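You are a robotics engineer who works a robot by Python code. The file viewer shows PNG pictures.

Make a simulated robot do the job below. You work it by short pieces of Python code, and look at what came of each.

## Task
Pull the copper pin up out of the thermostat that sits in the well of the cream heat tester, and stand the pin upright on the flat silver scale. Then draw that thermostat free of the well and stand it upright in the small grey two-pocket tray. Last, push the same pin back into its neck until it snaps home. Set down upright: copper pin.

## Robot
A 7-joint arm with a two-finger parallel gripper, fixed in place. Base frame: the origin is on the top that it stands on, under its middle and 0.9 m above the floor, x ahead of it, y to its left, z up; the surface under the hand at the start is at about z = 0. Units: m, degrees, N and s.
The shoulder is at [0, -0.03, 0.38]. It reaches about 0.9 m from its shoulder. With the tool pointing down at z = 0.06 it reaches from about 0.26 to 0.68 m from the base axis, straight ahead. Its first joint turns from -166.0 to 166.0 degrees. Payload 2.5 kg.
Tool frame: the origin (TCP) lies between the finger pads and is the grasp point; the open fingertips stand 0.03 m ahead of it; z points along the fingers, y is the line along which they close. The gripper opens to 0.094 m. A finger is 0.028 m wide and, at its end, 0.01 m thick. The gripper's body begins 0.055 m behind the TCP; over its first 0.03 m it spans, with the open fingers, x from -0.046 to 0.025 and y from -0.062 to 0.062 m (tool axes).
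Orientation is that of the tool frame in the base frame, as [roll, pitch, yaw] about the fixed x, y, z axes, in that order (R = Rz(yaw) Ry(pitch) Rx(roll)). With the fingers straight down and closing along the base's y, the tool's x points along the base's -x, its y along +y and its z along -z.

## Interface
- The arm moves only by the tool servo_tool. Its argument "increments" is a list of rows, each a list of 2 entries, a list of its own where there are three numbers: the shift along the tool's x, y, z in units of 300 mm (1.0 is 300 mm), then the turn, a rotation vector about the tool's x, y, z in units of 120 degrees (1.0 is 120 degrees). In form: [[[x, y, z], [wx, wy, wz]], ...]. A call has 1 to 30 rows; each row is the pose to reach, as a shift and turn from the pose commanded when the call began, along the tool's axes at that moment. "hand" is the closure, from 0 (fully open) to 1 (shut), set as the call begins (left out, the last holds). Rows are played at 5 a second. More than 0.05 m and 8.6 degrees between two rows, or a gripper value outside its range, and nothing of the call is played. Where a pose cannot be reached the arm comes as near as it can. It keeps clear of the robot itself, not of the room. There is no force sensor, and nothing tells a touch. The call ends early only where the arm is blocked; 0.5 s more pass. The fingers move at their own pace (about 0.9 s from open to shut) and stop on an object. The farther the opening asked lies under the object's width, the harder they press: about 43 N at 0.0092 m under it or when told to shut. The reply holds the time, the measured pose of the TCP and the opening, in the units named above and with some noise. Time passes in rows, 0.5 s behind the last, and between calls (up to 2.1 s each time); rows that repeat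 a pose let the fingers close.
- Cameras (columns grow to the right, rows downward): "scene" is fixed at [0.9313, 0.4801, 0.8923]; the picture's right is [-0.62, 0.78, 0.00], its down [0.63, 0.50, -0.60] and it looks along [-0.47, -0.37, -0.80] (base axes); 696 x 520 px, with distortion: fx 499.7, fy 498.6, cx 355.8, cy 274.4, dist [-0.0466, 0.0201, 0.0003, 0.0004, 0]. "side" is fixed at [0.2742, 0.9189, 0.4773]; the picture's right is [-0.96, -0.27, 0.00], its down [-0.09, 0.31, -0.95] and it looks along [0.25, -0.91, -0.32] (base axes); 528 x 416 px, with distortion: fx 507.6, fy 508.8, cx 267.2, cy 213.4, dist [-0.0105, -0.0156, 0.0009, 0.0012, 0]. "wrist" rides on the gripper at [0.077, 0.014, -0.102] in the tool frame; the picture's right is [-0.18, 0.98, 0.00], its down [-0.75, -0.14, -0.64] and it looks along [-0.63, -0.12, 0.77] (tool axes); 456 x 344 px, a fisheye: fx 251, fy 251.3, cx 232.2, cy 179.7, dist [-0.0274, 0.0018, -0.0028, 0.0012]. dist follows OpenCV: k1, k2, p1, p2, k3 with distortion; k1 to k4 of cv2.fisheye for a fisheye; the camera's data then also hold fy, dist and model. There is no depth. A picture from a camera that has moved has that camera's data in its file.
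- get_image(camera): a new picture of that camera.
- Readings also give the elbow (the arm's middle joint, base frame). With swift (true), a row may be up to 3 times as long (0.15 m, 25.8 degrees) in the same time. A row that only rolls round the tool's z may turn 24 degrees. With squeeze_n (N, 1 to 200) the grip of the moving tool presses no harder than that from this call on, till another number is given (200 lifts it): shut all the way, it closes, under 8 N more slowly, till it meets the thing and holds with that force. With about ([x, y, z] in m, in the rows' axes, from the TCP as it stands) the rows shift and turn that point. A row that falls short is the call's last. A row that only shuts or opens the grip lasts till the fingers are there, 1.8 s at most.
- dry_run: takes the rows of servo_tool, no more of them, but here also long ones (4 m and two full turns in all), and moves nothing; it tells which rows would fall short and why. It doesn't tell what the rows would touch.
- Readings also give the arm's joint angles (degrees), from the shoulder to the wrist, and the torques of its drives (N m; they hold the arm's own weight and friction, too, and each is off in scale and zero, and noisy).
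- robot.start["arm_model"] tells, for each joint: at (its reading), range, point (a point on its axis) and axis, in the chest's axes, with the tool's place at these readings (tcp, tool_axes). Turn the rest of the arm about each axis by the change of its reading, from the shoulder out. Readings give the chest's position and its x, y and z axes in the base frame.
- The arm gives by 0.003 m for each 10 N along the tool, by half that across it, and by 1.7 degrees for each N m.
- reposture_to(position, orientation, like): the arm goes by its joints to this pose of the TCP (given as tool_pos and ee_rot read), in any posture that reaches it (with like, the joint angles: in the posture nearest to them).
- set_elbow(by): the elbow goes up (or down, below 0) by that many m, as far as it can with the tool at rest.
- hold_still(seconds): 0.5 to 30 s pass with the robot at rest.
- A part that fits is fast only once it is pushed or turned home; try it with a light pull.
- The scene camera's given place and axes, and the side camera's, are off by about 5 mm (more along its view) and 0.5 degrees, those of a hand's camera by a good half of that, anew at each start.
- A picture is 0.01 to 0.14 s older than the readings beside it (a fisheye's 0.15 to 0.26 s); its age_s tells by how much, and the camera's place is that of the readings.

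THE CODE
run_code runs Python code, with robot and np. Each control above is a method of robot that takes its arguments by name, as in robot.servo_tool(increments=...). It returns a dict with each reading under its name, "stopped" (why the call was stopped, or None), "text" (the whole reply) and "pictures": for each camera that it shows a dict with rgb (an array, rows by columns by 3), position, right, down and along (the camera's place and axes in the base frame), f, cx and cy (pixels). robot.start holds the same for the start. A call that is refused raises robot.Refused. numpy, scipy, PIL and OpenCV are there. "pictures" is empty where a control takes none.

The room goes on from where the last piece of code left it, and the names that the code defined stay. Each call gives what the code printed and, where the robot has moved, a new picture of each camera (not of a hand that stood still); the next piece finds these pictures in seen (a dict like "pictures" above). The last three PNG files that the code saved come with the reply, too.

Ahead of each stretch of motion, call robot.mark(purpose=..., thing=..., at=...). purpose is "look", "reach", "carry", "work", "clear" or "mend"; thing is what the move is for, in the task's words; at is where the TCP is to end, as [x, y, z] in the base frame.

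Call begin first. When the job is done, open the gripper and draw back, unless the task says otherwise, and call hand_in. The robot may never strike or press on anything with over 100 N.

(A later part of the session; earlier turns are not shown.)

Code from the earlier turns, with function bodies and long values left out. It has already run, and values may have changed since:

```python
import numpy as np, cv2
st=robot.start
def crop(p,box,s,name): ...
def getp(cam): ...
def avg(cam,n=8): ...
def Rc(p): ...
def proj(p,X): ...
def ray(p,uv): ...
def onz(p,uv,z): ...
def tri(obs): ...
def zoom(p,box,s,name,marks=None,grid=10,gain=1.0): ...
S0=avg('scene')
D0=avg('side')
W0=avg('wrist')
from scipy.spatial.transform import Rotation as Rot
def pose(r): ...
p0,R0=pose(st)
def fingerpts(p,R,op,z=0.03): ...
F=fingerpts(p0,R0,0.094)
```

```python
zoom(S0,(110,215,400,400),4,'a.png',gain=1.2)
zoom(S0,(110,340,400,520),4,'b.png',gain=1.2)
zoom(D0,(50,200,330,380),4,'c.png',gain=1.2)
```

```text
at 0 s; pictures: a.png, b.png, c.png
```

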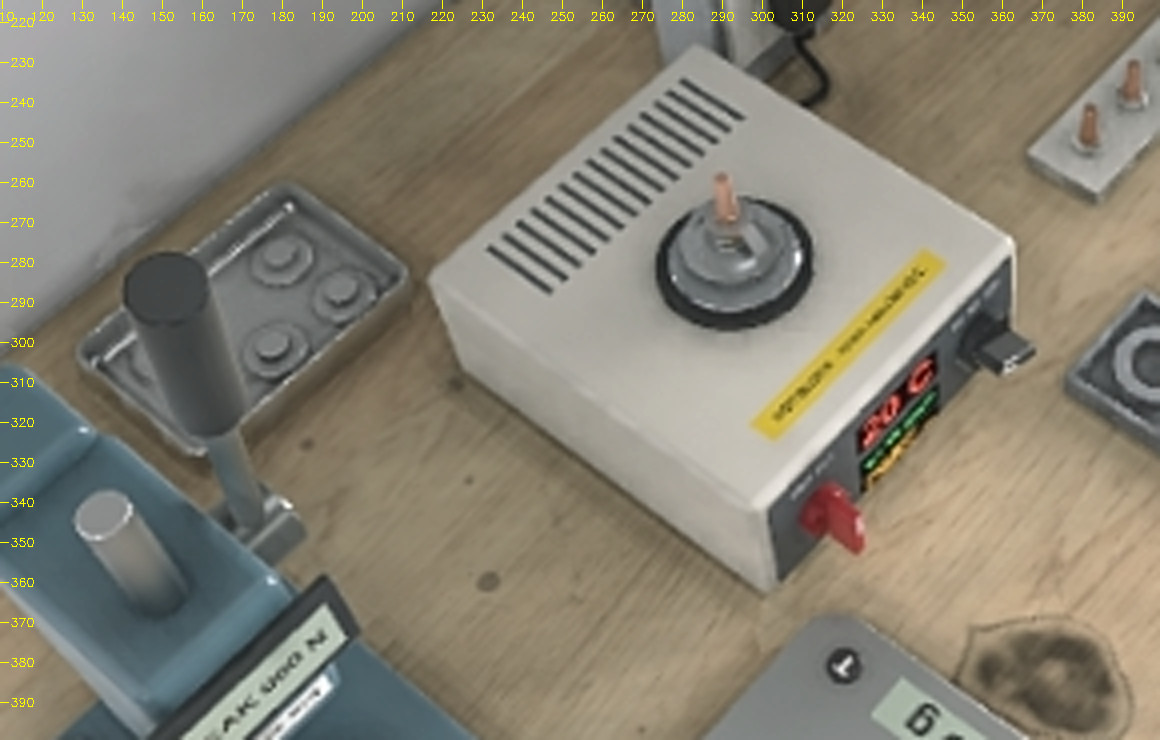

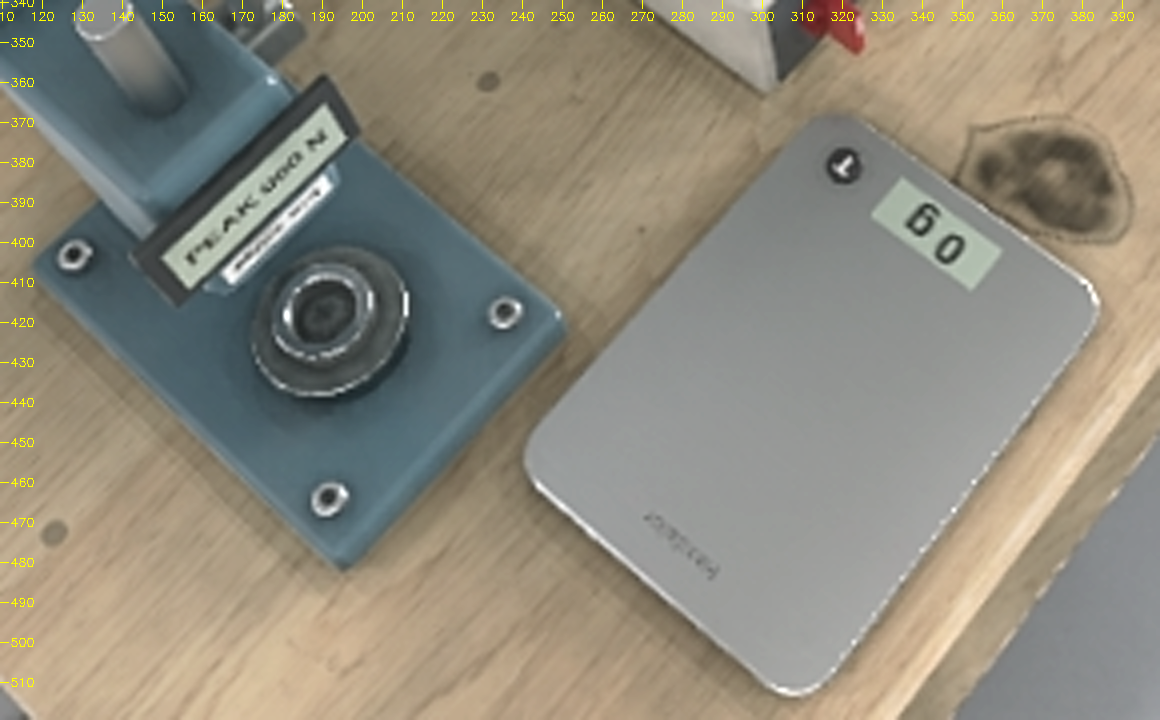

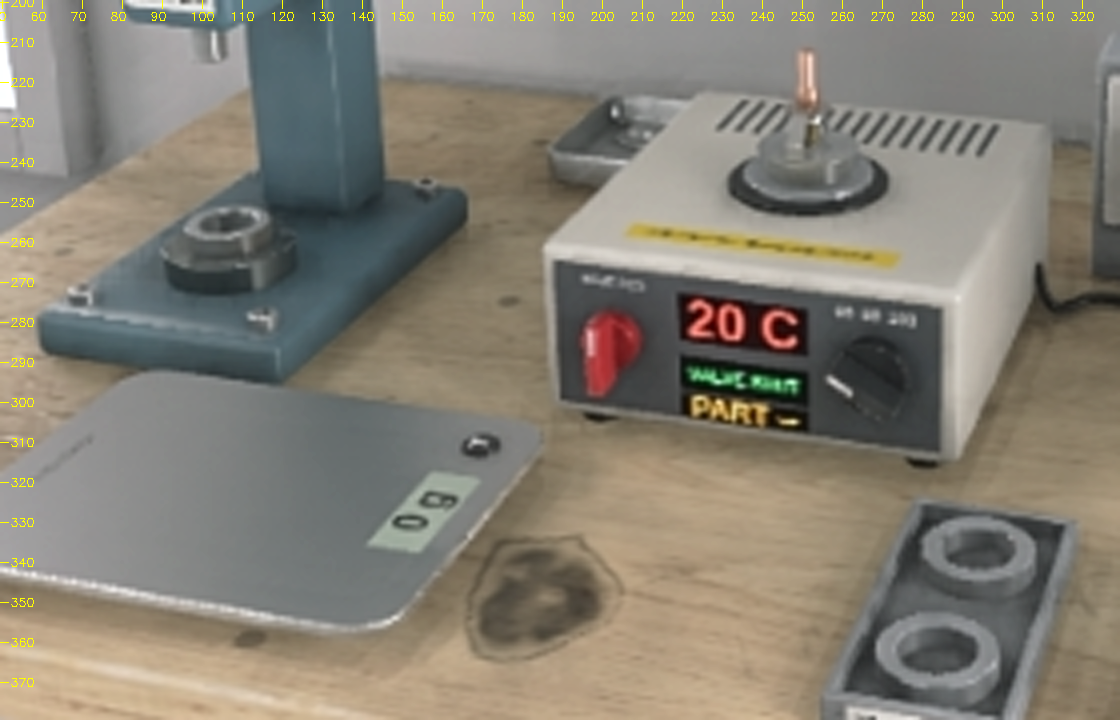

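```python
from scipy.optimize import least_squares
obs={ # name: {view:uv}
'y1':{'S':(341.25,276.75),'D':(274.75,263),'W0':(314,18)},
'y2':{'S':(346.25,280),'D':(274,266.5),'W0':(322.75,17.75)},
'y3':{'S':(302.5,324.75),'D':(206,258.75),'W0':(327.25,89.75)},
'y4':{'S':(297,320.75),'D':(207.5,255.25),'W0':(319,90.5)},
'btn':{'S':(320.25,380.75),'D':(169.5,310.75),'W0':(346.5,93)},
'sp1':{'S':(231.5,359.75),'D':(176.5,274.75),'W0':(269.5,125.5)},
'v1':{'S':(280,234.5),'D':(298.75,230.5),'W0':(204.25,27)},
'v2':{'S':(295.5,244.25),'D':(294.25,238.25),'W0':(232.5,22)},
'v3':{'S':(231.5,276.25),'D':(235,224.75),'W0':(221.5,105.25)},
'v4':{'S':(247.25,287.75),'D':(229,232.25),'W0':(247,101)},
'b1':{'S':(235.75,417.5),'D':(115,278.25),'W0':(316.5,157.75)},
'b2':{'S':(191.75,463.75),'D':(69.5,272.25),'W0':(316,189.25)},
'b3':{'D':(156,245.25),'W0':(244.75,167)},
'd1':{'S':(335,383.75),'D':(169.25,319)},
'd2':{'S':(360,403),'D':(154.75,337.75)},
'd3':{'S':(352.5,412.25),'D':(141,336)},
'd4':{'S':(327.25,393),'D':(156.5,317.5)},
'pr':{'S':(191.25,417.25),'D':(106,255),'W0':(297.5,181.75)},
'pin0':{'S':(289.8,258.7),'D':(251.1,212.2),'W0':(286.4,69.3)},
'tA':{'S':(399.2,305.2),'D':(294.2,337)},
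'tB':{'S':(428.3,323.6),'D':(283.8,362.2)},
'f1':{'S':(458.6,281.4),'D':(360.2,360.3)},
'f2':{'S':(475.4,260.3),'D':(411.6,368.4)},
'f3':{'S':(491.4,240.6),'D':(466,376.7)},
'f4':{'S':(447.2,244.7),'D':(411.8,340.6)},
'h5':{'S':(422.3,207.4),'D':(461.2,323.2)},
}
# known points (world) : list of (view, X, uv, sigma)
def T(p,R,v): return p+R@np.array(v)
known=[('S',T(p0,R0,(-.014,.057,.03)),(273.3,171.2),1.2),('S',T(p0,R0,(.014,.057,.03)),(285.8,162.0),1.2),('S',T(p0,R0,(-.014,.047,.03)),(269.3,168.8),1.2),
('S',T(p0,R0,(-.014,-.047,.03)),(227.7,145),1.2),('S',T(p0,R0,(.014,-.047,.03)),(239.5,136.6),1.2),('S',T(p0,R0,(-.014,-.057,.03)),(223.8,142.8),1.2),
('D',T(p0,R0,(-.014,.057,.03)),(256.7,103.4),.8),('D',T(p0,R0,(.014,.057,.03)),(271.5,104),.8),('D',T(p0,R0,(.014,-.047,.03)),(285,98.2),.8),
('W0',T(p0,R0,(.014,-.047,.03)),(153.5,134),2.5),('W0',T(p0,R0,(-.014,-.047,.03)),(167.5,167),2.5),('W0',T(p0,R0,(.014,.047,.03)),(313.5,107.5),2.5),('W0',T(p0,R0,(-.014,.047,.03)),(314,147),2.5)]
views={'S':S0,'D':D0,'W0':W0}
def adj(p,d):
    # d: shift (camera axes), rotation (camera axes)
    q=dict(p);R=Rc(p);q['position']=p['position']+R.T@d[:3]
    Rn=Rot.from_rotvec(d[3:6]).as_matrix()@R
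    q['right'],q['down'],q['along']=Rn;return q
def BA(sig=0.5,verbose=True,extra=None):
    names=[n for n in obs if len(obs[n])>=2]
    wv=[v for v in views if v[0]=='W']
    X0=np.array([tri([(views[v],uv) for v,uv in obs[n].items()])[0] for n in names])
    nc=18+6*len(wv)
    def cams(x):
        c={'S':adj(S0,x[0:6]),'D':adj(D0,x[6:12])}
        for i,v in enumerate(wv): c[v]=adj(views[v],x[12:18]+x[18+6*i:24+6*i])
        return c
    pr=np.r_[[.004,.004,.007],[.007]*3,[.004,.004,.007],[.007]*3,[.0025,.0025,.004],[.004]*3,np.tile([.0003]*3+[.0015]*3,len(wv))]
    idx={v:[i for i,n in enumerate(names) if v in obs[n]] for v in views}
    uvs={v:np.array([obs[names[i]][v] for i in idx[v]]) for v in views}
    def res(x):
        c=cams(x);X=x[nc:].reshape(-1,3);r=[x[:nc]/pr]
        for v in views:
            if idx[v]: r.append(((proj(c[v],X[idx[v]])-uvs[v])/sig).ravel())
        for v,Xk,uv,s in known: r.append((proj(c[v],Xk)[0]-uv)/s)
        if extra: r.append(extra(c,dict(zip(names,X))))
        return np.concatenate(r)
    s=least_squares(res,np.r_[np.zeros(nc),X0.ravel()],loss='soft_l1',f_scale=1.5,x_scale=.001)
    x=s.x;c=cams(x);X=dict(zip(names,x[nc:].reshape(-1,3)))
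    cov=np.linalg.inv(s.jac.T@s.jac);sd=np.sqrt(np.diag(cov))
    if verbose:
        np.set_printoptions(precision=4,suppress=True,linewidth=160)
        print('cams',x[:nc].reshape(-1,6))
        for i,n in enumerate(names): print(n,X[n],(sd[nc+3*i:nc+3*i+3]*1000).round(1),{v:tuple((proj(c[v],X[n])[0]-uv).round(1).tolist()) for v,uv in obs[n].items()})
        for v,Xk,uv,s_ in known: print(v,(proj(c[v],Xk)[0]-uv).round(1),end='; ')
    return c,X,x[:18]
C,X,dc=BA()
```

```text
cams [[ 0.0032 -0.     -0.0034  0.0015 -0.0054 -0.0054]
 [-0.0034 -0.0012  0.0058 -0.0024 -0.0053  0.0051]
 [-0.0045  0.0019  0.0021  0.0016 -0.0028  0.0031]
 [-0.      0.      0.      0.0002 -0.0004  0.0004]]
y1 [0.4838 0.0996 0.0962] [1.3 1.5 1.9] {'S': (-0.4, -0.0), 'D': (0.2, 0.1), 'W0': (0.3, -0.0)}
y2 [0.4831 0.1136 0.0961] [1.4 1.6 1.9] {'S': (0.3, 0.0), 'D': (-0.6, -0.2), 'W0': (-0.3, -0.3)}
y3 [0.6126 0.1137 0.0954] [1.4 1.7 2. ] {'S': (0.7, -0.0), 'D': (-0.6, -0.2), 'W0': (-0.6, -0.1)}
y4 [0.6135 0.0992 0.0957] [1.4 1.5 1.9] {'S': (0.0, 0.1), 'D': (0.4, 0.1), 'W0': (0.0, 0.3)}
btn [0.6549 0.186  0.0195] [1.8 2.  2.4] {'S': (0.3, -0.0), 'D': (0.1, 0.0), 'W0': (-0.2, 0.4)}
sp1 [0.7233 0.011  0.0001] [1.8 1.7 2.7] {'S': (0.1, -0.0), 'D': (0.1, 0.1), 'W0': (-0.0, 0.3)}
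v1 [ 0.4765 -0.0723  0.0971] [1.2 1.4 2.1] {'S': (-0.1, -0.2), 'D': (-0.2, 0.1), 'W0': (0.0, -0.1)}
v2 [ 0.4767 -0.0285  0.0964] [1.3 1.3 2.1] {'S': (-0.3, -0.0), 'D': (-0.3, 0.0), 'W0': (0.0, -0.4)}
v3 [ 0.617  -0.0732  0.0957] [1.3 1.4 2.1] {'S': (-0.0, 0.2), 'D': (0.5, -0.0), 'W0': (0.1, 0.2)}
v4 [ 0.6168 -0.0289  0.0946] [1.3 1.3 2.1] {'S': (0.1, 0.1), 'D': (-0.1, -0.1), 'W0': (-0.1, -0.1)}
b1 [0.8065 0.115  0.0296] [2.2 2.  2.6] {'S': (-0.6, -0.1), 'D': (-0.0, 0.0), 'W0': (0.6, -0.6)}
b2 [0.9099 0.116  0.0298] [2.6 2.  2.8] {'S': (-0.1, 0.1), 'D': (0.1, -0.1), 'W0': (0.1, -0.2)}
b3 [ 0.8051 -0.059   0.0313] [2.4 2.  2.8] {'D': (0.1, 0.1), 'W0': (0.0, 0.1)}
d1 [0.643  0.2117 0.0195] [1.8 2.1 2.4] {'S': (0.0, 0.2), 'D': (0.1, -0.1)}
d2 [0.6422 0.2702 0.0175] [2.  2.4 2.5] {'S': (-0.1, -0.9), 'D': (-0.5, 0.3)}
d3 [0.6657 0.2712 0.0177] [1.9 2.3 2.5] {'S': (-0.0, -0.1), 'D': (-0.1, 0.1)}
d4 [0.6666 0.2124 0.0193] [1.9 2.2 2.5] {'S': (0.0, 0.5), 'D': (0.3, -0.2)}
pr [0.857  0.0624 0.0505] [2.3 1.9 2.6] {'S': (-0.3, -0.3), 'D': (0.1, 0.5), 'W0': (0.4, 0.2)}
pin0 [0.5486 0.0322 0.1654] [1.1 1.2 1.6] {'S': (0.2, 0.3), 'D': (0.2, -0.2), 'W0': (-0.1, 0.1)}
tA [0.4231 0.2052 0.018 ] [1.8 2.2 2.4] {'S': (-0.0, 0.2), 'D': (0.1, -0.1)}
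tB [0.4234 0.2777 0.0185] [1.9 2.5 2.4] {'S': (-0.0, 0.0), 'D': (0.0, -0.0)}
f1 [0.311  0.2775 0.043 ] [2.1 2.5 2.4] {'S': (0.0, -0.0), 'D': (-0.0, 0.0)}
f2 [0.2395 0.2772 0.0431] [2.3 2.7 2.5] {'S': (-0.0, 0.0), 'D': (0.0, -0.0)}
f3 [0.1675 0.2773 0.0435] [2.7 2.8 2.7] {'S': (0.0, -0.1), 'D': (-0.1, 0.1)}
f4 [0.2395 0.2053 0.0434] [2.3 2.5 2.5] {'S': (0.0, -0.0), 'D': (-0.0, 0.0)}
h5 [0.1552 0.0869 0.0191] [2.6 2.6 2.9] {'S': (0.0, -0.0), 'D': (-0.0, 0.0)}
S [0.4 0.1]; S [ 0.2 -0.1]; S [-0.2 -0.1]; S [0.  0.2]; S [ 0.6 -0. ]; S [-0.2 -0. ]; D [-0.2 -0.1]; D [ 0.  -0.1]; D [-0.  -0.2]; W0 [ 0.7 -1.2]; W0 [0.9 1.7]; W0 [-2.2  0.1]; W0 [-2.2  0.9];
at 0 s; pictures: none, as the robot has not moved
```

```python
def circ(c,r,z,n=40):
    t=np.linspace(0,2*np.pi,n,endpoint=False); return np.c_[c[0]+r*np.cos(t),c[1]+r*np.sin(t),np.full(n,z)]
c=X['pin0']
M=np.vstack([circ(c,.004,.1654,12),circ(c,.005,.146,12),circ(c,.010,.139,24),circ(c,.024,.117),circ(c,.031,.102),circ(c,.038,.096)])
zoom(C['S'],(265,248,325,305),16,'a.png',gain=1.2,marks=proj(C['S'],M))
zoom(C['D'],(222,203,282,260),16,'b.png',gain=1.2,marks=proj(C['D'],M))
c=X['f2']
M=np.vstack([circ(c,.004,.043,12),circ(c,.011,.043,24),circ(c,.024,.020),circ(c,.022,.005)])
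zoom(C['D'],(382,330,442,402),14,'c.png',gain=1.2,marks=proj(C['D'],M))
```

```text
at 0 s; pictures: a.png, b.png, c.png
```

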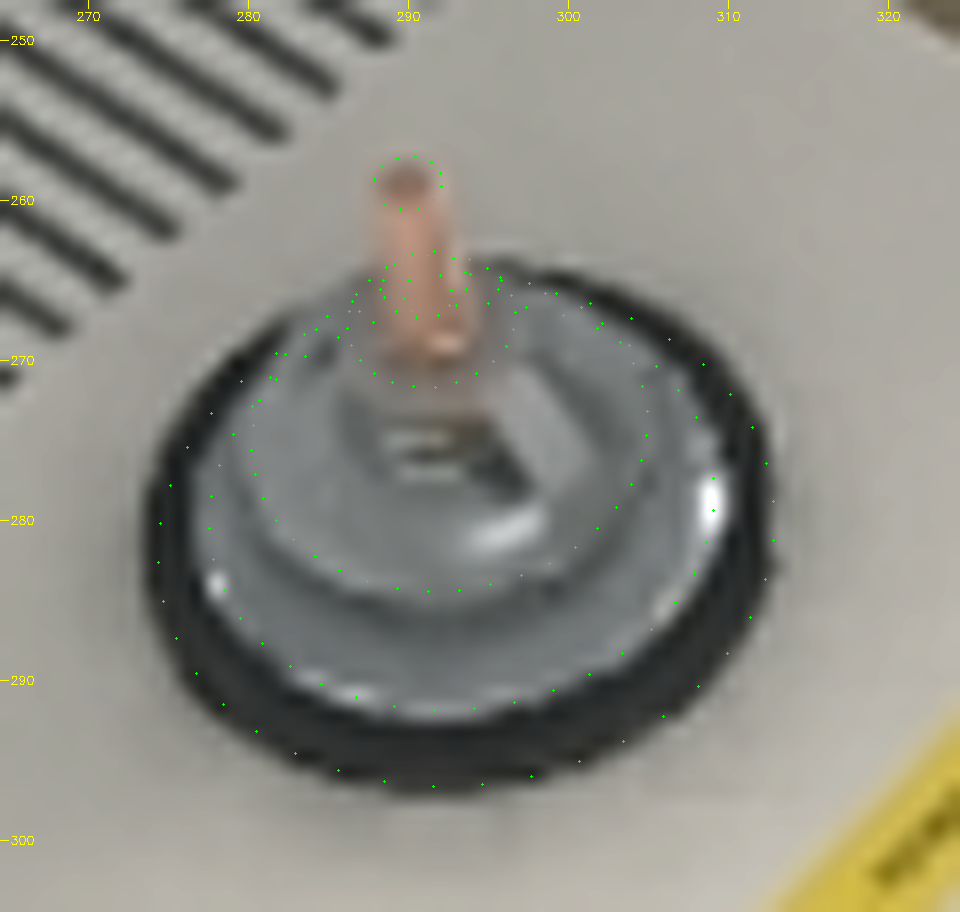

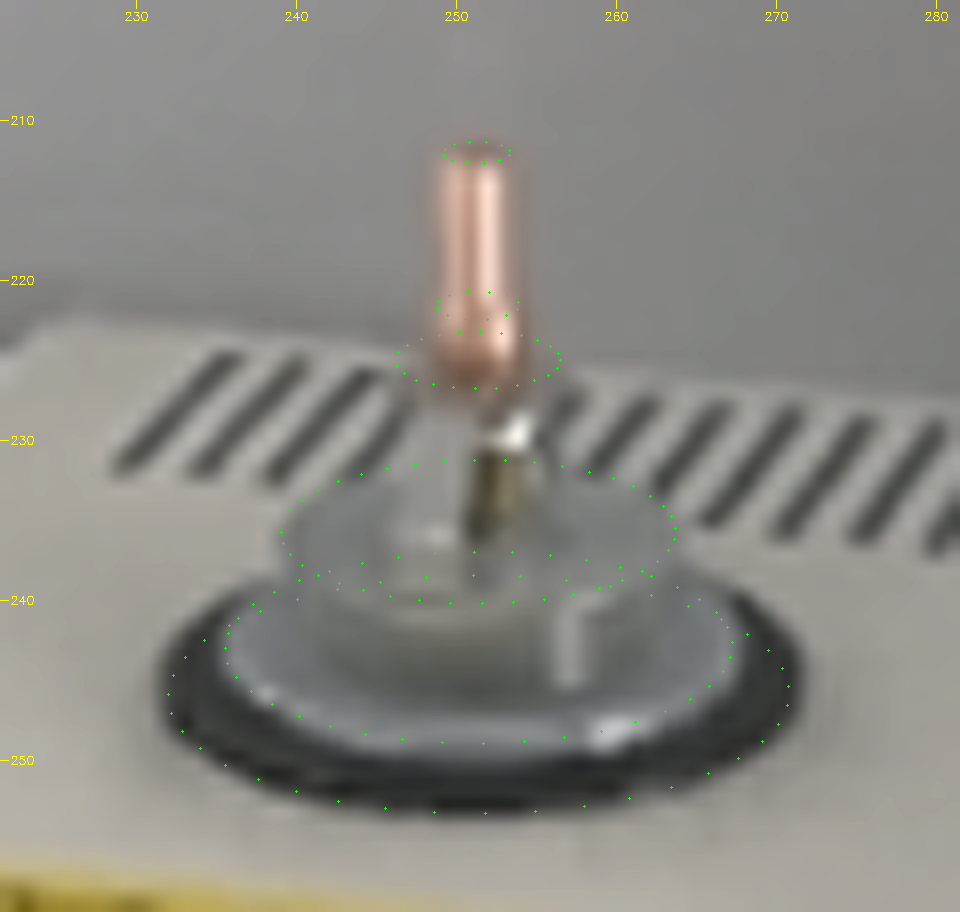

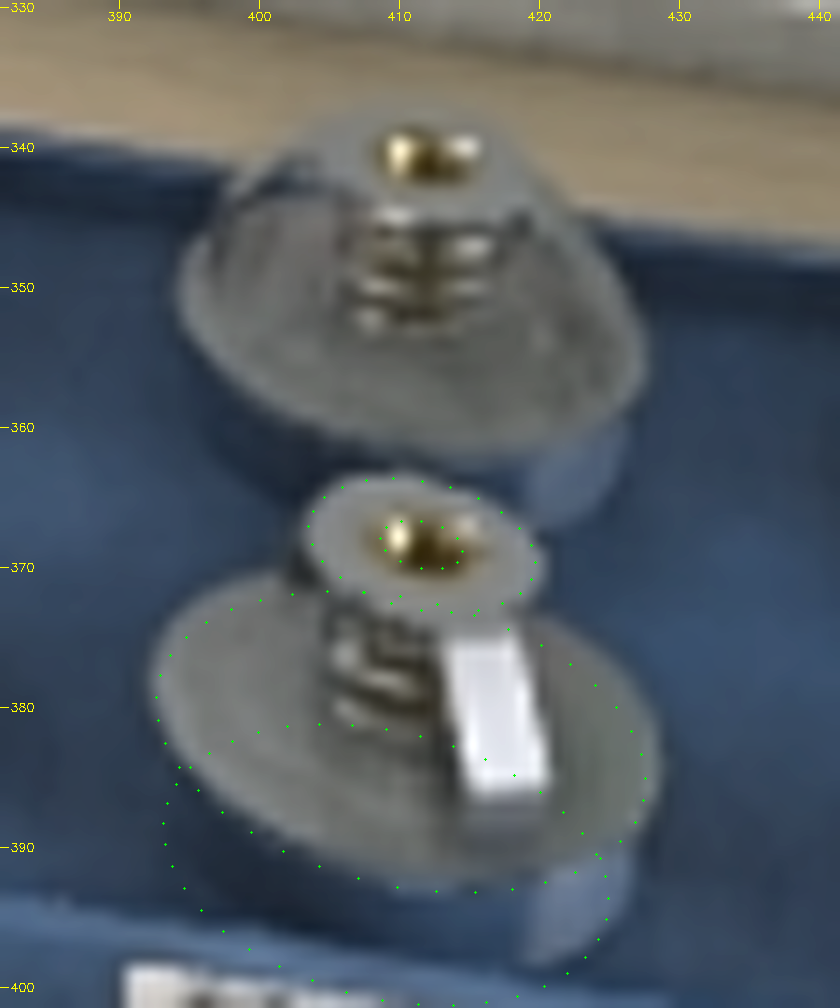

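```python
from scipy.spatial.transform import Slerp
Rdown=np.diag([-1.,1,-1])
def ori(pitch=0,yaw=0): return Rot.from_euler('z',yaw,degrees=True).as_matrix()@Rot.from_euler('y',-pitch,degrees=True).as_matrix()@Rdown
print(ori(30))
cmd={'p':np.array([0.5277,-0.0369,0.3991]),'R':Rdown.copy()}
def rows_of(poses):
    return [[(cmd['R'].T@(p-cmd['p'])/0.3).tolist(),(np.degrees(Rot.from_matrix(cmd['R'].T@R).as_rotvec())/120).tolist()] for p,R in poses]
def ease(t): return 0.5-0.5*np.cos(np.pi*t)
def line(p1,R1,n,p0_=None,R0_=None):
    a=cmd['p'] if p0_ is None else np.array(p0_); A=cmd['R'] if R0_ is None else R0_
    sl=Slerp([0,1],Rot.from_matrix([A,R1])); s=ease(np.arange(1,n+1)/n)
    return [(a+(np.array(p1)-a)*u,sl(min(u,1)).as_matrix()) for u in s]
log=[]
def play(poses,**kw):
    r=robot.servo_tool(increments=rows_of(poses),**kw)
    cmd['p'],cmd['R']=np.array(poses[-1][0],float),poses[-1][1]
    p,R=pose(r); log.append(r)
    print('t',r['time_s'],'stopped',r['stopped'],'pos',p,'err mm',((p-cmd['p'])*1000).round(1),'rot err',np.degrees(Rot.from_matrix(R@cmd['R'].T).as_rotvec()).round(2),'open',r['opening'])
    print('  q',r['joint angles'],'tq',r['joint torques'])
    return r
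def dry(poses):
    r=robot.dry_run(increments=rows_of(poses)); print(r['text'])
# scale outline
for uv in [(318,368),(385,415),(308,514),(240,455)]: print(onz(C['S'],uv,0.019))
dry([(np.array([0.5256,0.0322,0.225]),ori(30)),(np.array([0.5406,0.0322,0.178]),ori(30)),(np.array([0.5406,0.0322,0.23]),ori(30)),(np.array([0.70,0.235,0.13]),ori(30,15)),(np.array([0.70,0.235,0.07]),ori(30,15)),(np.array([0.415,0.205,0.13]),ori(30,10)),(np.array([0.415,0.205,0.08]),ori(30,10)),(np.array([0.415,0.278,0.08]),ori(30,10))])
```

```text
[[-0.866  0.     0.5  ]
 [ 0.     1.     0.   ]
 [-0.5    0.    -0.866]]
[0.6374 0.1649 0.019 ]
[0.6343 0.3214 0.019 ]
[0.8464 0.321  0.019 ]
[0.8473 0.1659 0.019 ]
every row is in reach
at 0 s; pictures: scene, wrist, side
```

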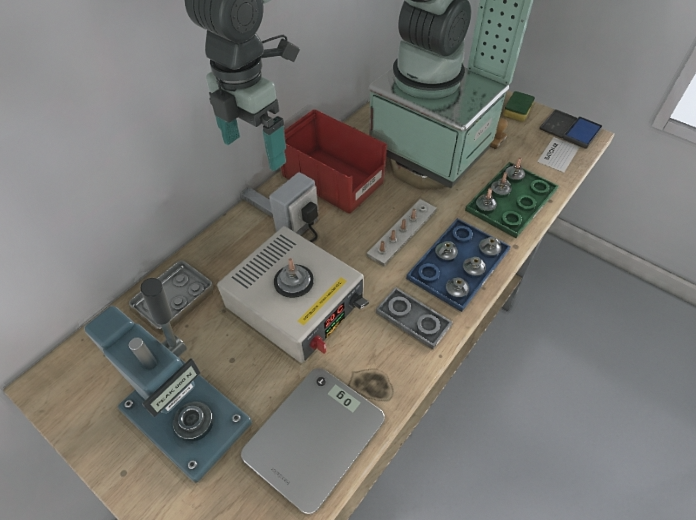

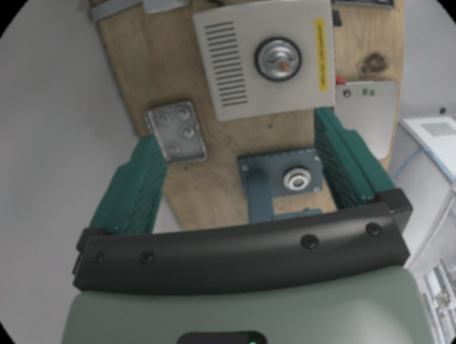

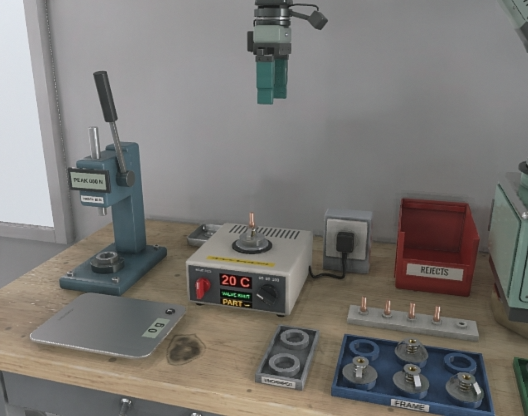

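```python
robot.mark(purpose='reach',thing='copper pin',at=[0.5406,0.0322,0.178])
r=play(line([0.5206,0.0322,0.2126],ori(30),12),hand=0.66)
r1=r
S1=avg('scene');D1=avg('side');W1=avg('wrist')
p1,R1=pose(r)
print(R1.T@(W1['position']-p1), W1['position'])
W1c=adj(W1,dc[12:18])
c=X['pin0']
M=np.vstack([circ(c,.004,.1654,12),circ(c,.005,.146,12),circ(c,.0115,.138,24),circ(c,.0245,.116),circ(c,.031,.102),circ(c,.038,.096),fingerpts(p1,R1,r['opening'])])
zoom(W1,(150,60,320,220),6,'a.png',marks=proj(W1c,M),gain=1.2)
zoom(D1,(210,150,310,260),9,'b.png',marks=proj(C['D'],M),gain=1.2)
zoom(S1,(250,190,350,300),9,'c.png',marks=proj(C['S'],M),gain=1.2)
```

```text
t 2.8 stopped None pos [0.5215 0.0325 0.2129] err mm [0.9 0.3 0.3] rot err [-0.09 -0.1   0.05] open 0.0323
  q [-15.5, 35.0, -8.6, 117.6, -3.4, -2.1, 13.1] tq [1.42, -20.88, -0.15, -3.31, 0.01, -0.61, -0.08]
[ 0.0799  0.0166 -0.1017] [0.4014 0.0491 0.2608]
at 3 s; pictures: scene, wrist, side, a.png, b.png, c.png
```

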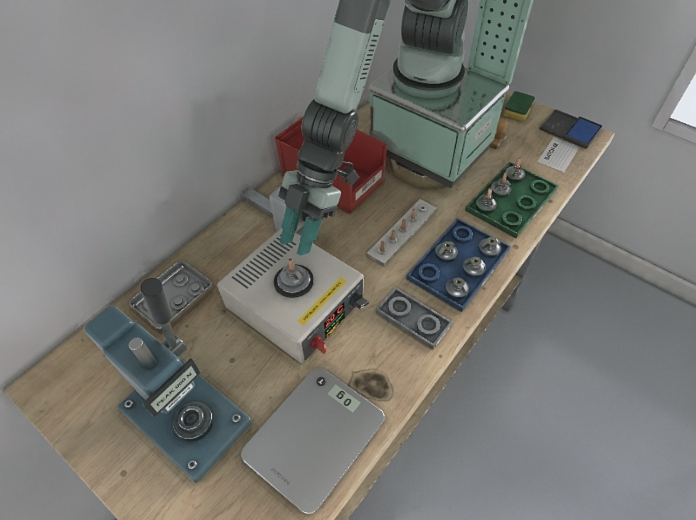

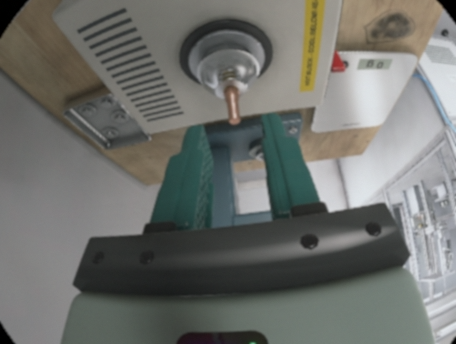

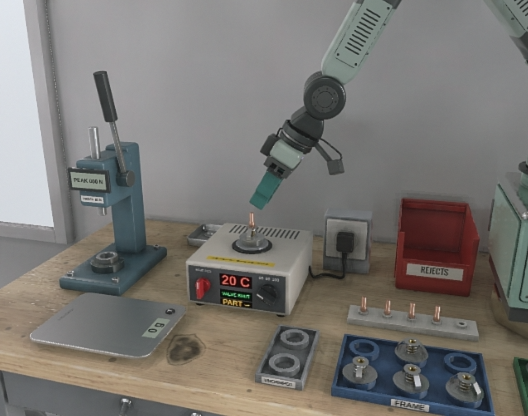

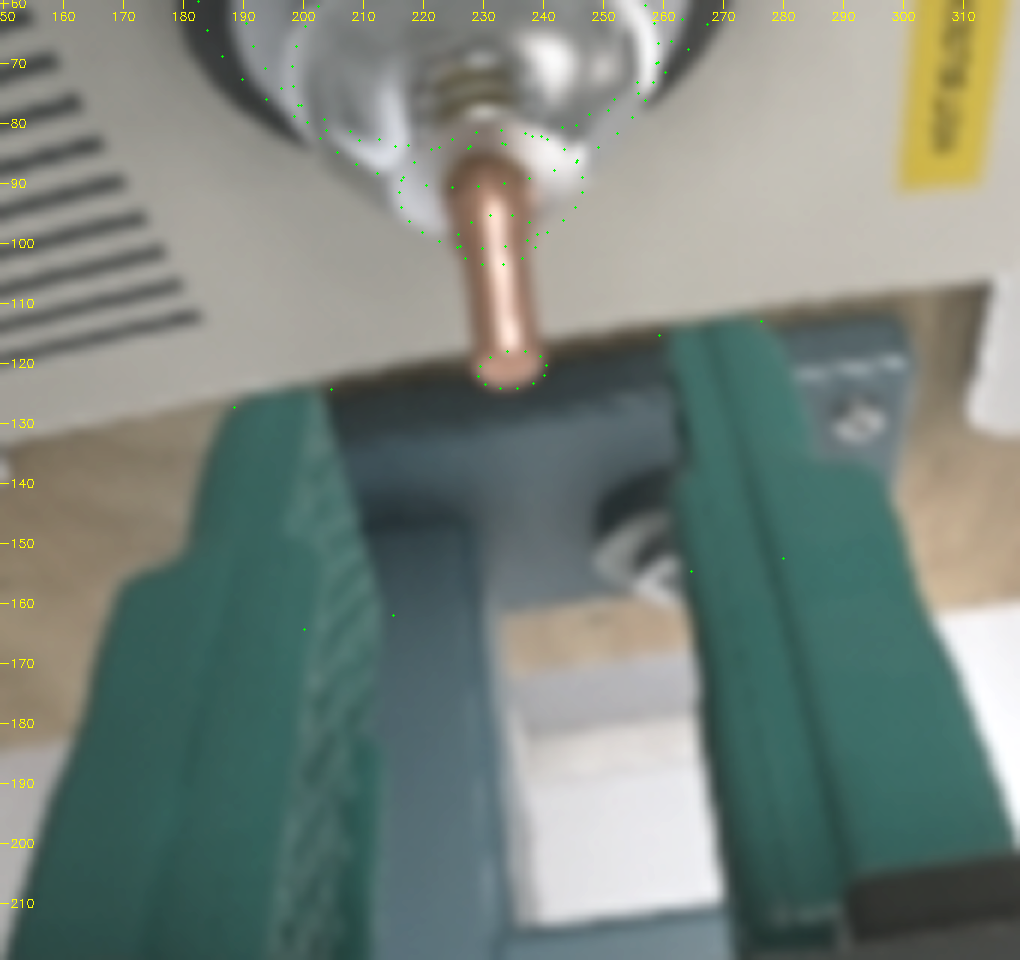

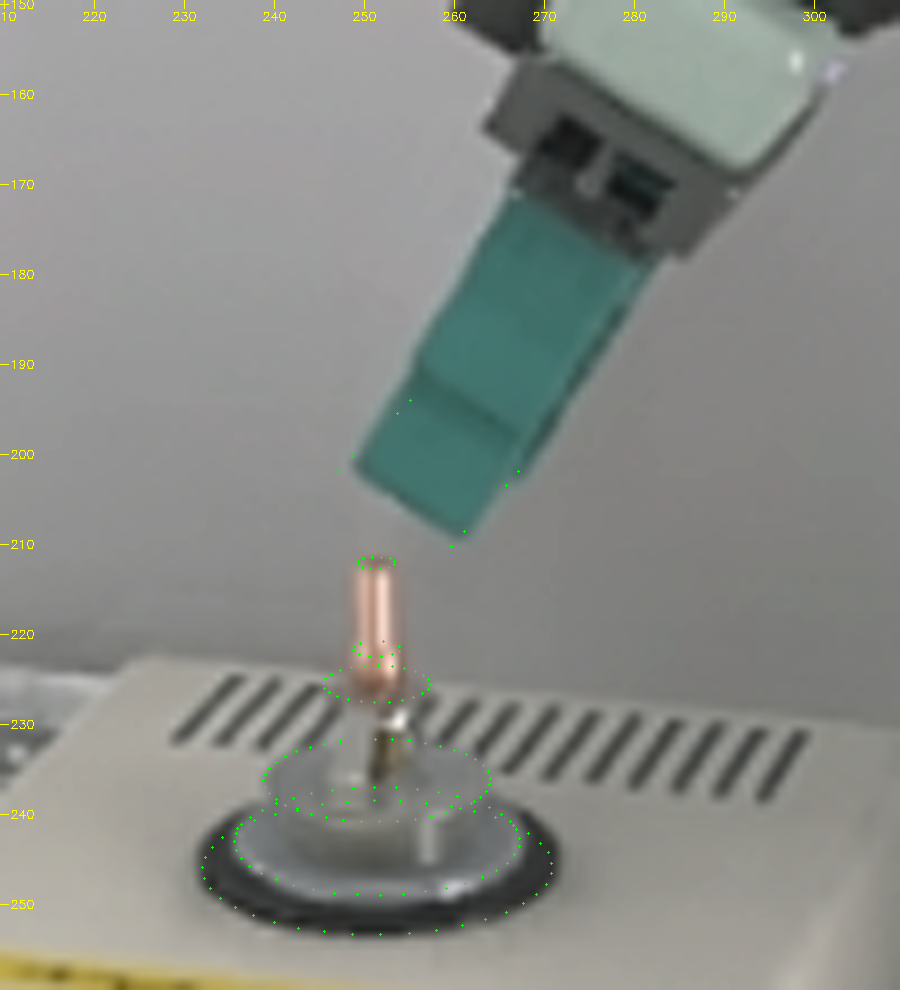

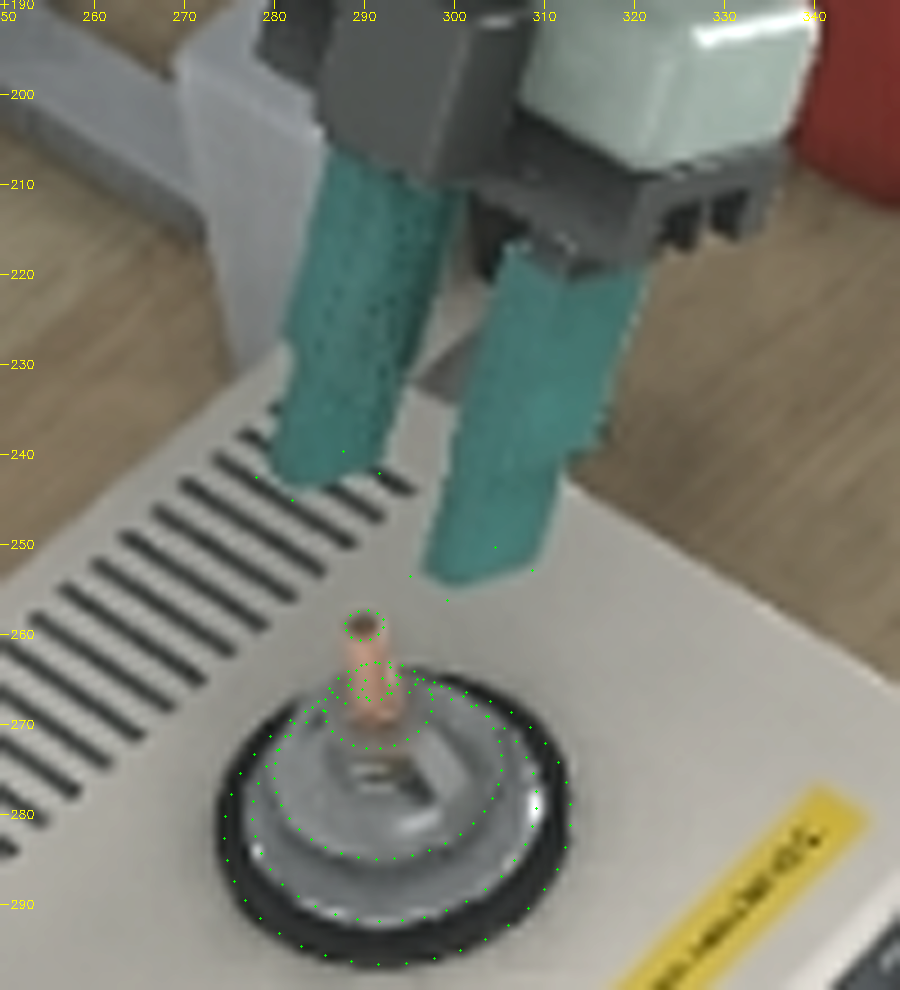

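```python
print(r1['text'])
for q in [r1['pictures']['wrist'],W1,seen['wrist'],robot.get_image(camera='wrist')['pictures']['wrist']]:
    print(q['position'],q['right'],q['down'],q['along'],q['age_s'])
print(Rc(W1)@R1, Rc(W0)@R0)
print(np.degrees(Rot.from_matrix((Rc(W1)@R1).T@(Rc(W0)@R0)).as_rotvec()))
am=st['arm_model']
def fk(q):
    Tm=np.eye(4)
    for i in range(7):
        a=np.array(am['axis'][i]);a/=np.linalg.norm(a);pt=np.array(am['point'][i])
        R=Rot.from_rotvec(a*np.radians(q[i]-am['at'][i])).as_matrix()
        A=np.eye(4);A[:3,:3]=R;A[:3,3]=pt-R@pt;Tm=Tm@A
    return Tm[:3,:3]@am['tcp']+Tm[:3,3]+np.array([0,0,.3805]),Tm[:3,:3]@np.array(am['tool_axes']).T
print(fk(r1['joint angles']))
zoom(W1,(170,10,290,130),8,'a.png',gain=1.2)
zoom(W1,(50,0,456,170),3,'b.png',gain=1.2,grid=20)
```

```text
time_s: 2.8
tool_pos: [0.5215, 0.0325, 0.2129]
ee_rot: [-179.9, 30.1, -179.9]
opening: 0.0323
joint angles: [-15.5, 35.0, -8.6, 117.6, -3.4, -2.1, 13.1]
joint torques: [1.42, -20.88, -0.15, -3.31, 0.01, -0.61, -0.08]
elbow: [0.2325, 0.0288, 0.6619]
joints allow a turn about the tool's z of: [250.0, -280.0]
chest position: [0.0003, 0.0001, 0.3805]
chest axes: [[1.0, 0.0, 0.0], [0.0, 1.0, 0.0], [0.0, 0.0, 1.0]]
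Traceback (most recent call last):
  File "code11", line 3, in <module>
    for q in [r1['pictures']['wrist'],W1,seen['wrist'],robot.get_image(camera='wrist')['pictures']['wrist']]:
              ~~~~~~~~~~~~~~^^^^^^^^^
KeyError: 'wrist'
at 3 s; pictures: none, as the robot has not moved
```

```python
for q in [W1,seen['wrist'],robot.get_image(camera='wrist')['pictures']['wrist']]:
    print(q['position'],q['right'],q['down'],q['along'],q['age_s'])
print(Rc(W1)@R1, Rc(W0)@R0)
print(np.degrees(Rot.from_matrix((Rc(W1)@R1).T@(Rc(W0)@R0)).as_rotvec()))
am=st['arm_model']
def fk(q):
    Tm=np.eye(4)
    for i in range(7):
        a=np.array(am['axis'][i]);a/=np.linalg.norm(a);pt=np.array(am['point'][i])
        R=Rot.from_rotvec(a*np.radians(q[i]-am['at'][i])).as_matrix()
        A=np.eye(4);A[:3,:3]=R;A[:3,3]=pt-R@pt;Tm=Tm@A
    return Tm[:3,:3]@am['tcp']+Tm[:3,3]+np.array([0,0,.3805]),Tm[:3,:3]@np.array(am['tool_axes']).T
print(fk(r1['joint angles']))
zoom(W1,(170,10,290,130),8,'a.png',gain=1.2)
zoom(W1,(50,0,456,170),3,'b.png',gain=1.2,grid=20)
```

```text
[0.4014 0.0491 0.2608] [0.1578 0.9831 0.0926] [ 0.3294 -0.1408  0.9336] [ 0.9309 -0.1169 -0.3461] 0.159
[0.4014 0.0491 0.2608] [0.1578 0.9831 0.0926] [ 0.3294 -0.1408  0.9336] [ 0.9309 -0.1169 -0.3461] 0.159
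[0.4014 0.0491 0.2608] [0.1578 0.9831 0.0926] [ 0.3294 -0.1408  0.9336] [ 0.9309 -0.1169 -0.3461] 0.159
[[-0.1845  0.9828 -0.0018]
 [-0.753  -0.1425 -0.6424]
 [-0.6316 -0.1171  0.7664]] [[-0.1821  0.9833 -0.0001]
 [-0.7542 -0.1398 -0.6416]
 [-0.6309 -0.1168  0.767 ]]
[-0.0849 -0.076   0.1369]
(array([0.5209, 0.0331, 0.2128]), array([[-0.8647, -0.0017,  0.5023],
       [-0.0011,  1.    ,  0.0015],
       [-0.5023,  0.0007, -0.8647]]))
at 3 s; pictures: a.png, b.png
```

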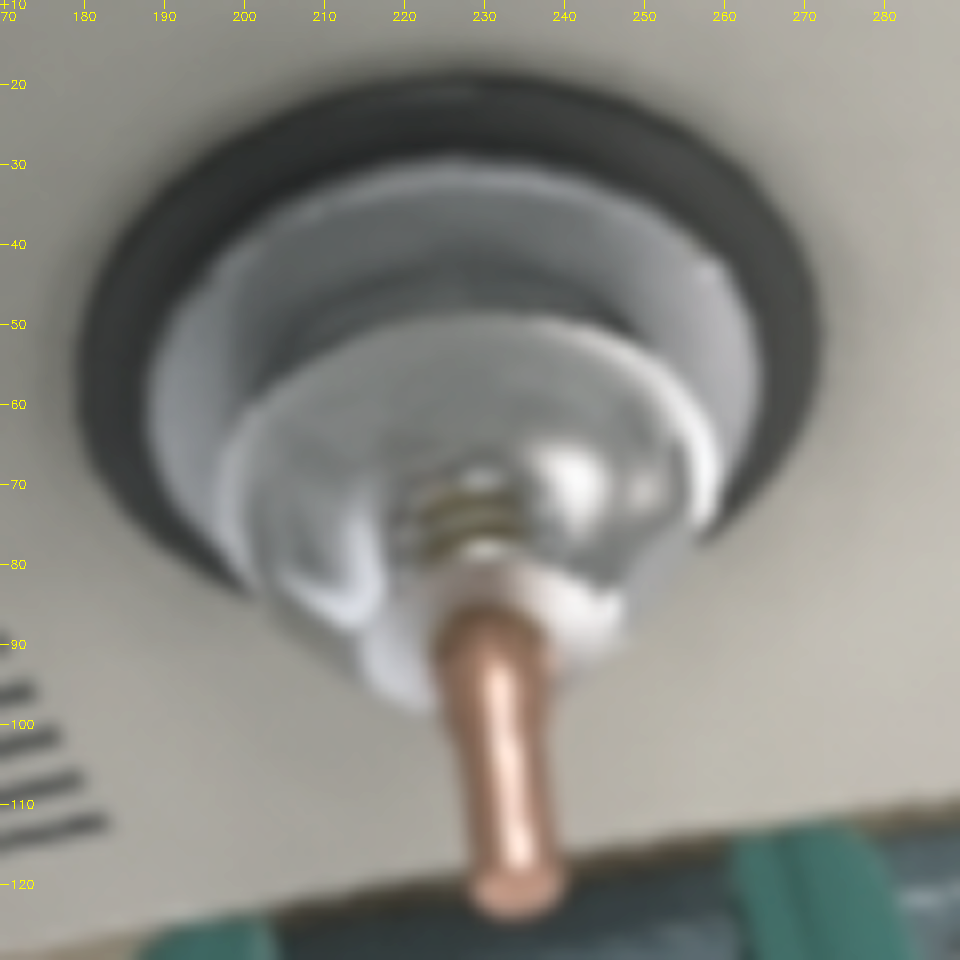

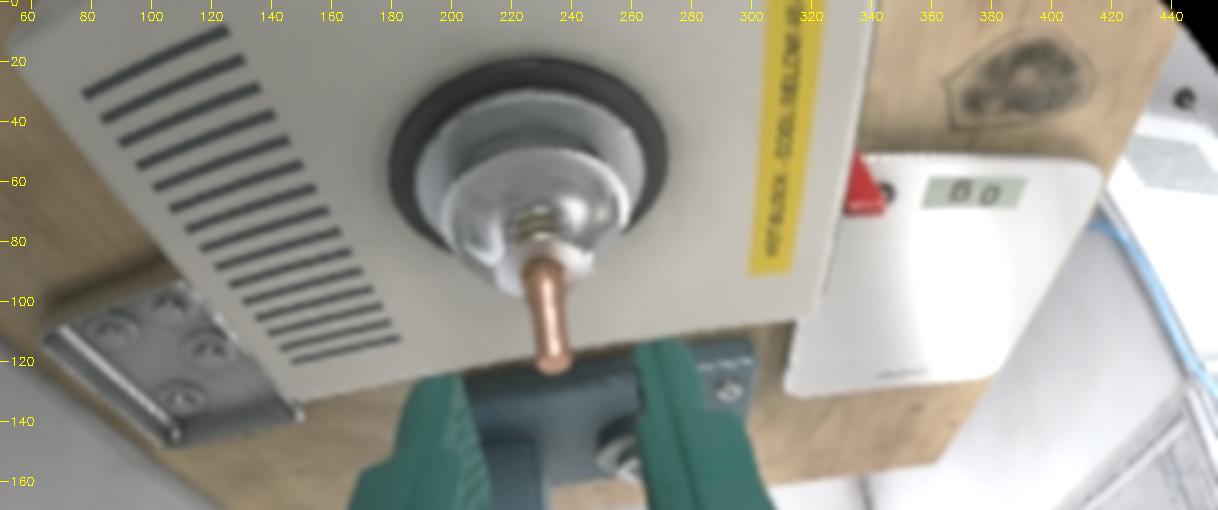

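```python
rel_p=R0.T@(W0['position']-p0); rel_R=Rc(W0)@Rdown   # camera in tool, from the start
def tcp_from_cam(W):
    R=Rc(W).T@rel_R   # tool axes in base
    return W['position']-R@rel_p,R
print(tcp_from_cam(W1))
r=play(line([0.5416,0.0322,0.1785],ori(30),7))
r2=r
S2=avg('scene');D2=avg('side');W2=avg('wrist')
p2,R2=pose(r); pc,Rcam=tcp_from_cam(W2); print('tcp by cam',pc,np.degrees(Rot.from_matrix(Rcam@cmd['R'].T).as_rotvec()))
M=np.vstack([circ(c,.004,.1654,12),circ(c,.005,.146,12),circ(c,.0115,.138,24),fingerpts(p2,R2,r['opening'])])
zoom(W2,(170,60,300,200),7,'a.png',marks=proj(adj(W2,dc[12:18]),M),gain=1.2)
zoom(D2,(215,180,295,260),12,'b.png',marks=proj(C['D'],M),gain=1.2)
zoom(S2,(255,220,335,300),12,'c.png',marks=proj(C['S'],M),gain=1.2)
```

```text
(array([0.5186, 0.0322, 0.2139]), array([[-0.8645, -0.0011,  0.5027],
       [-0.0009,  1.    ,  0.0006],
       [-0.5027,  0.0001, -0.8645]]))
t 4.6 stopped None pos [0.5416 0.0314 0.1792] err mm [ 0.  -0.8  0.7] rot err [-0.09 -0.1   0.05] open 0.0323
  q [-14.0, 41.3, -7.6, 113.0, -3.4, -3.8, 13.1] tq [1.16, -21.41, -0.5, -3.21, 0.08, -0.57, -0.01]
tcp by cam [0.5412 0.0308 0.1794] [ 0.0061 -0.1753  0.0458]
at 5 s; pictures: scene, wrist, side, a.png, b.png, c.png
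```

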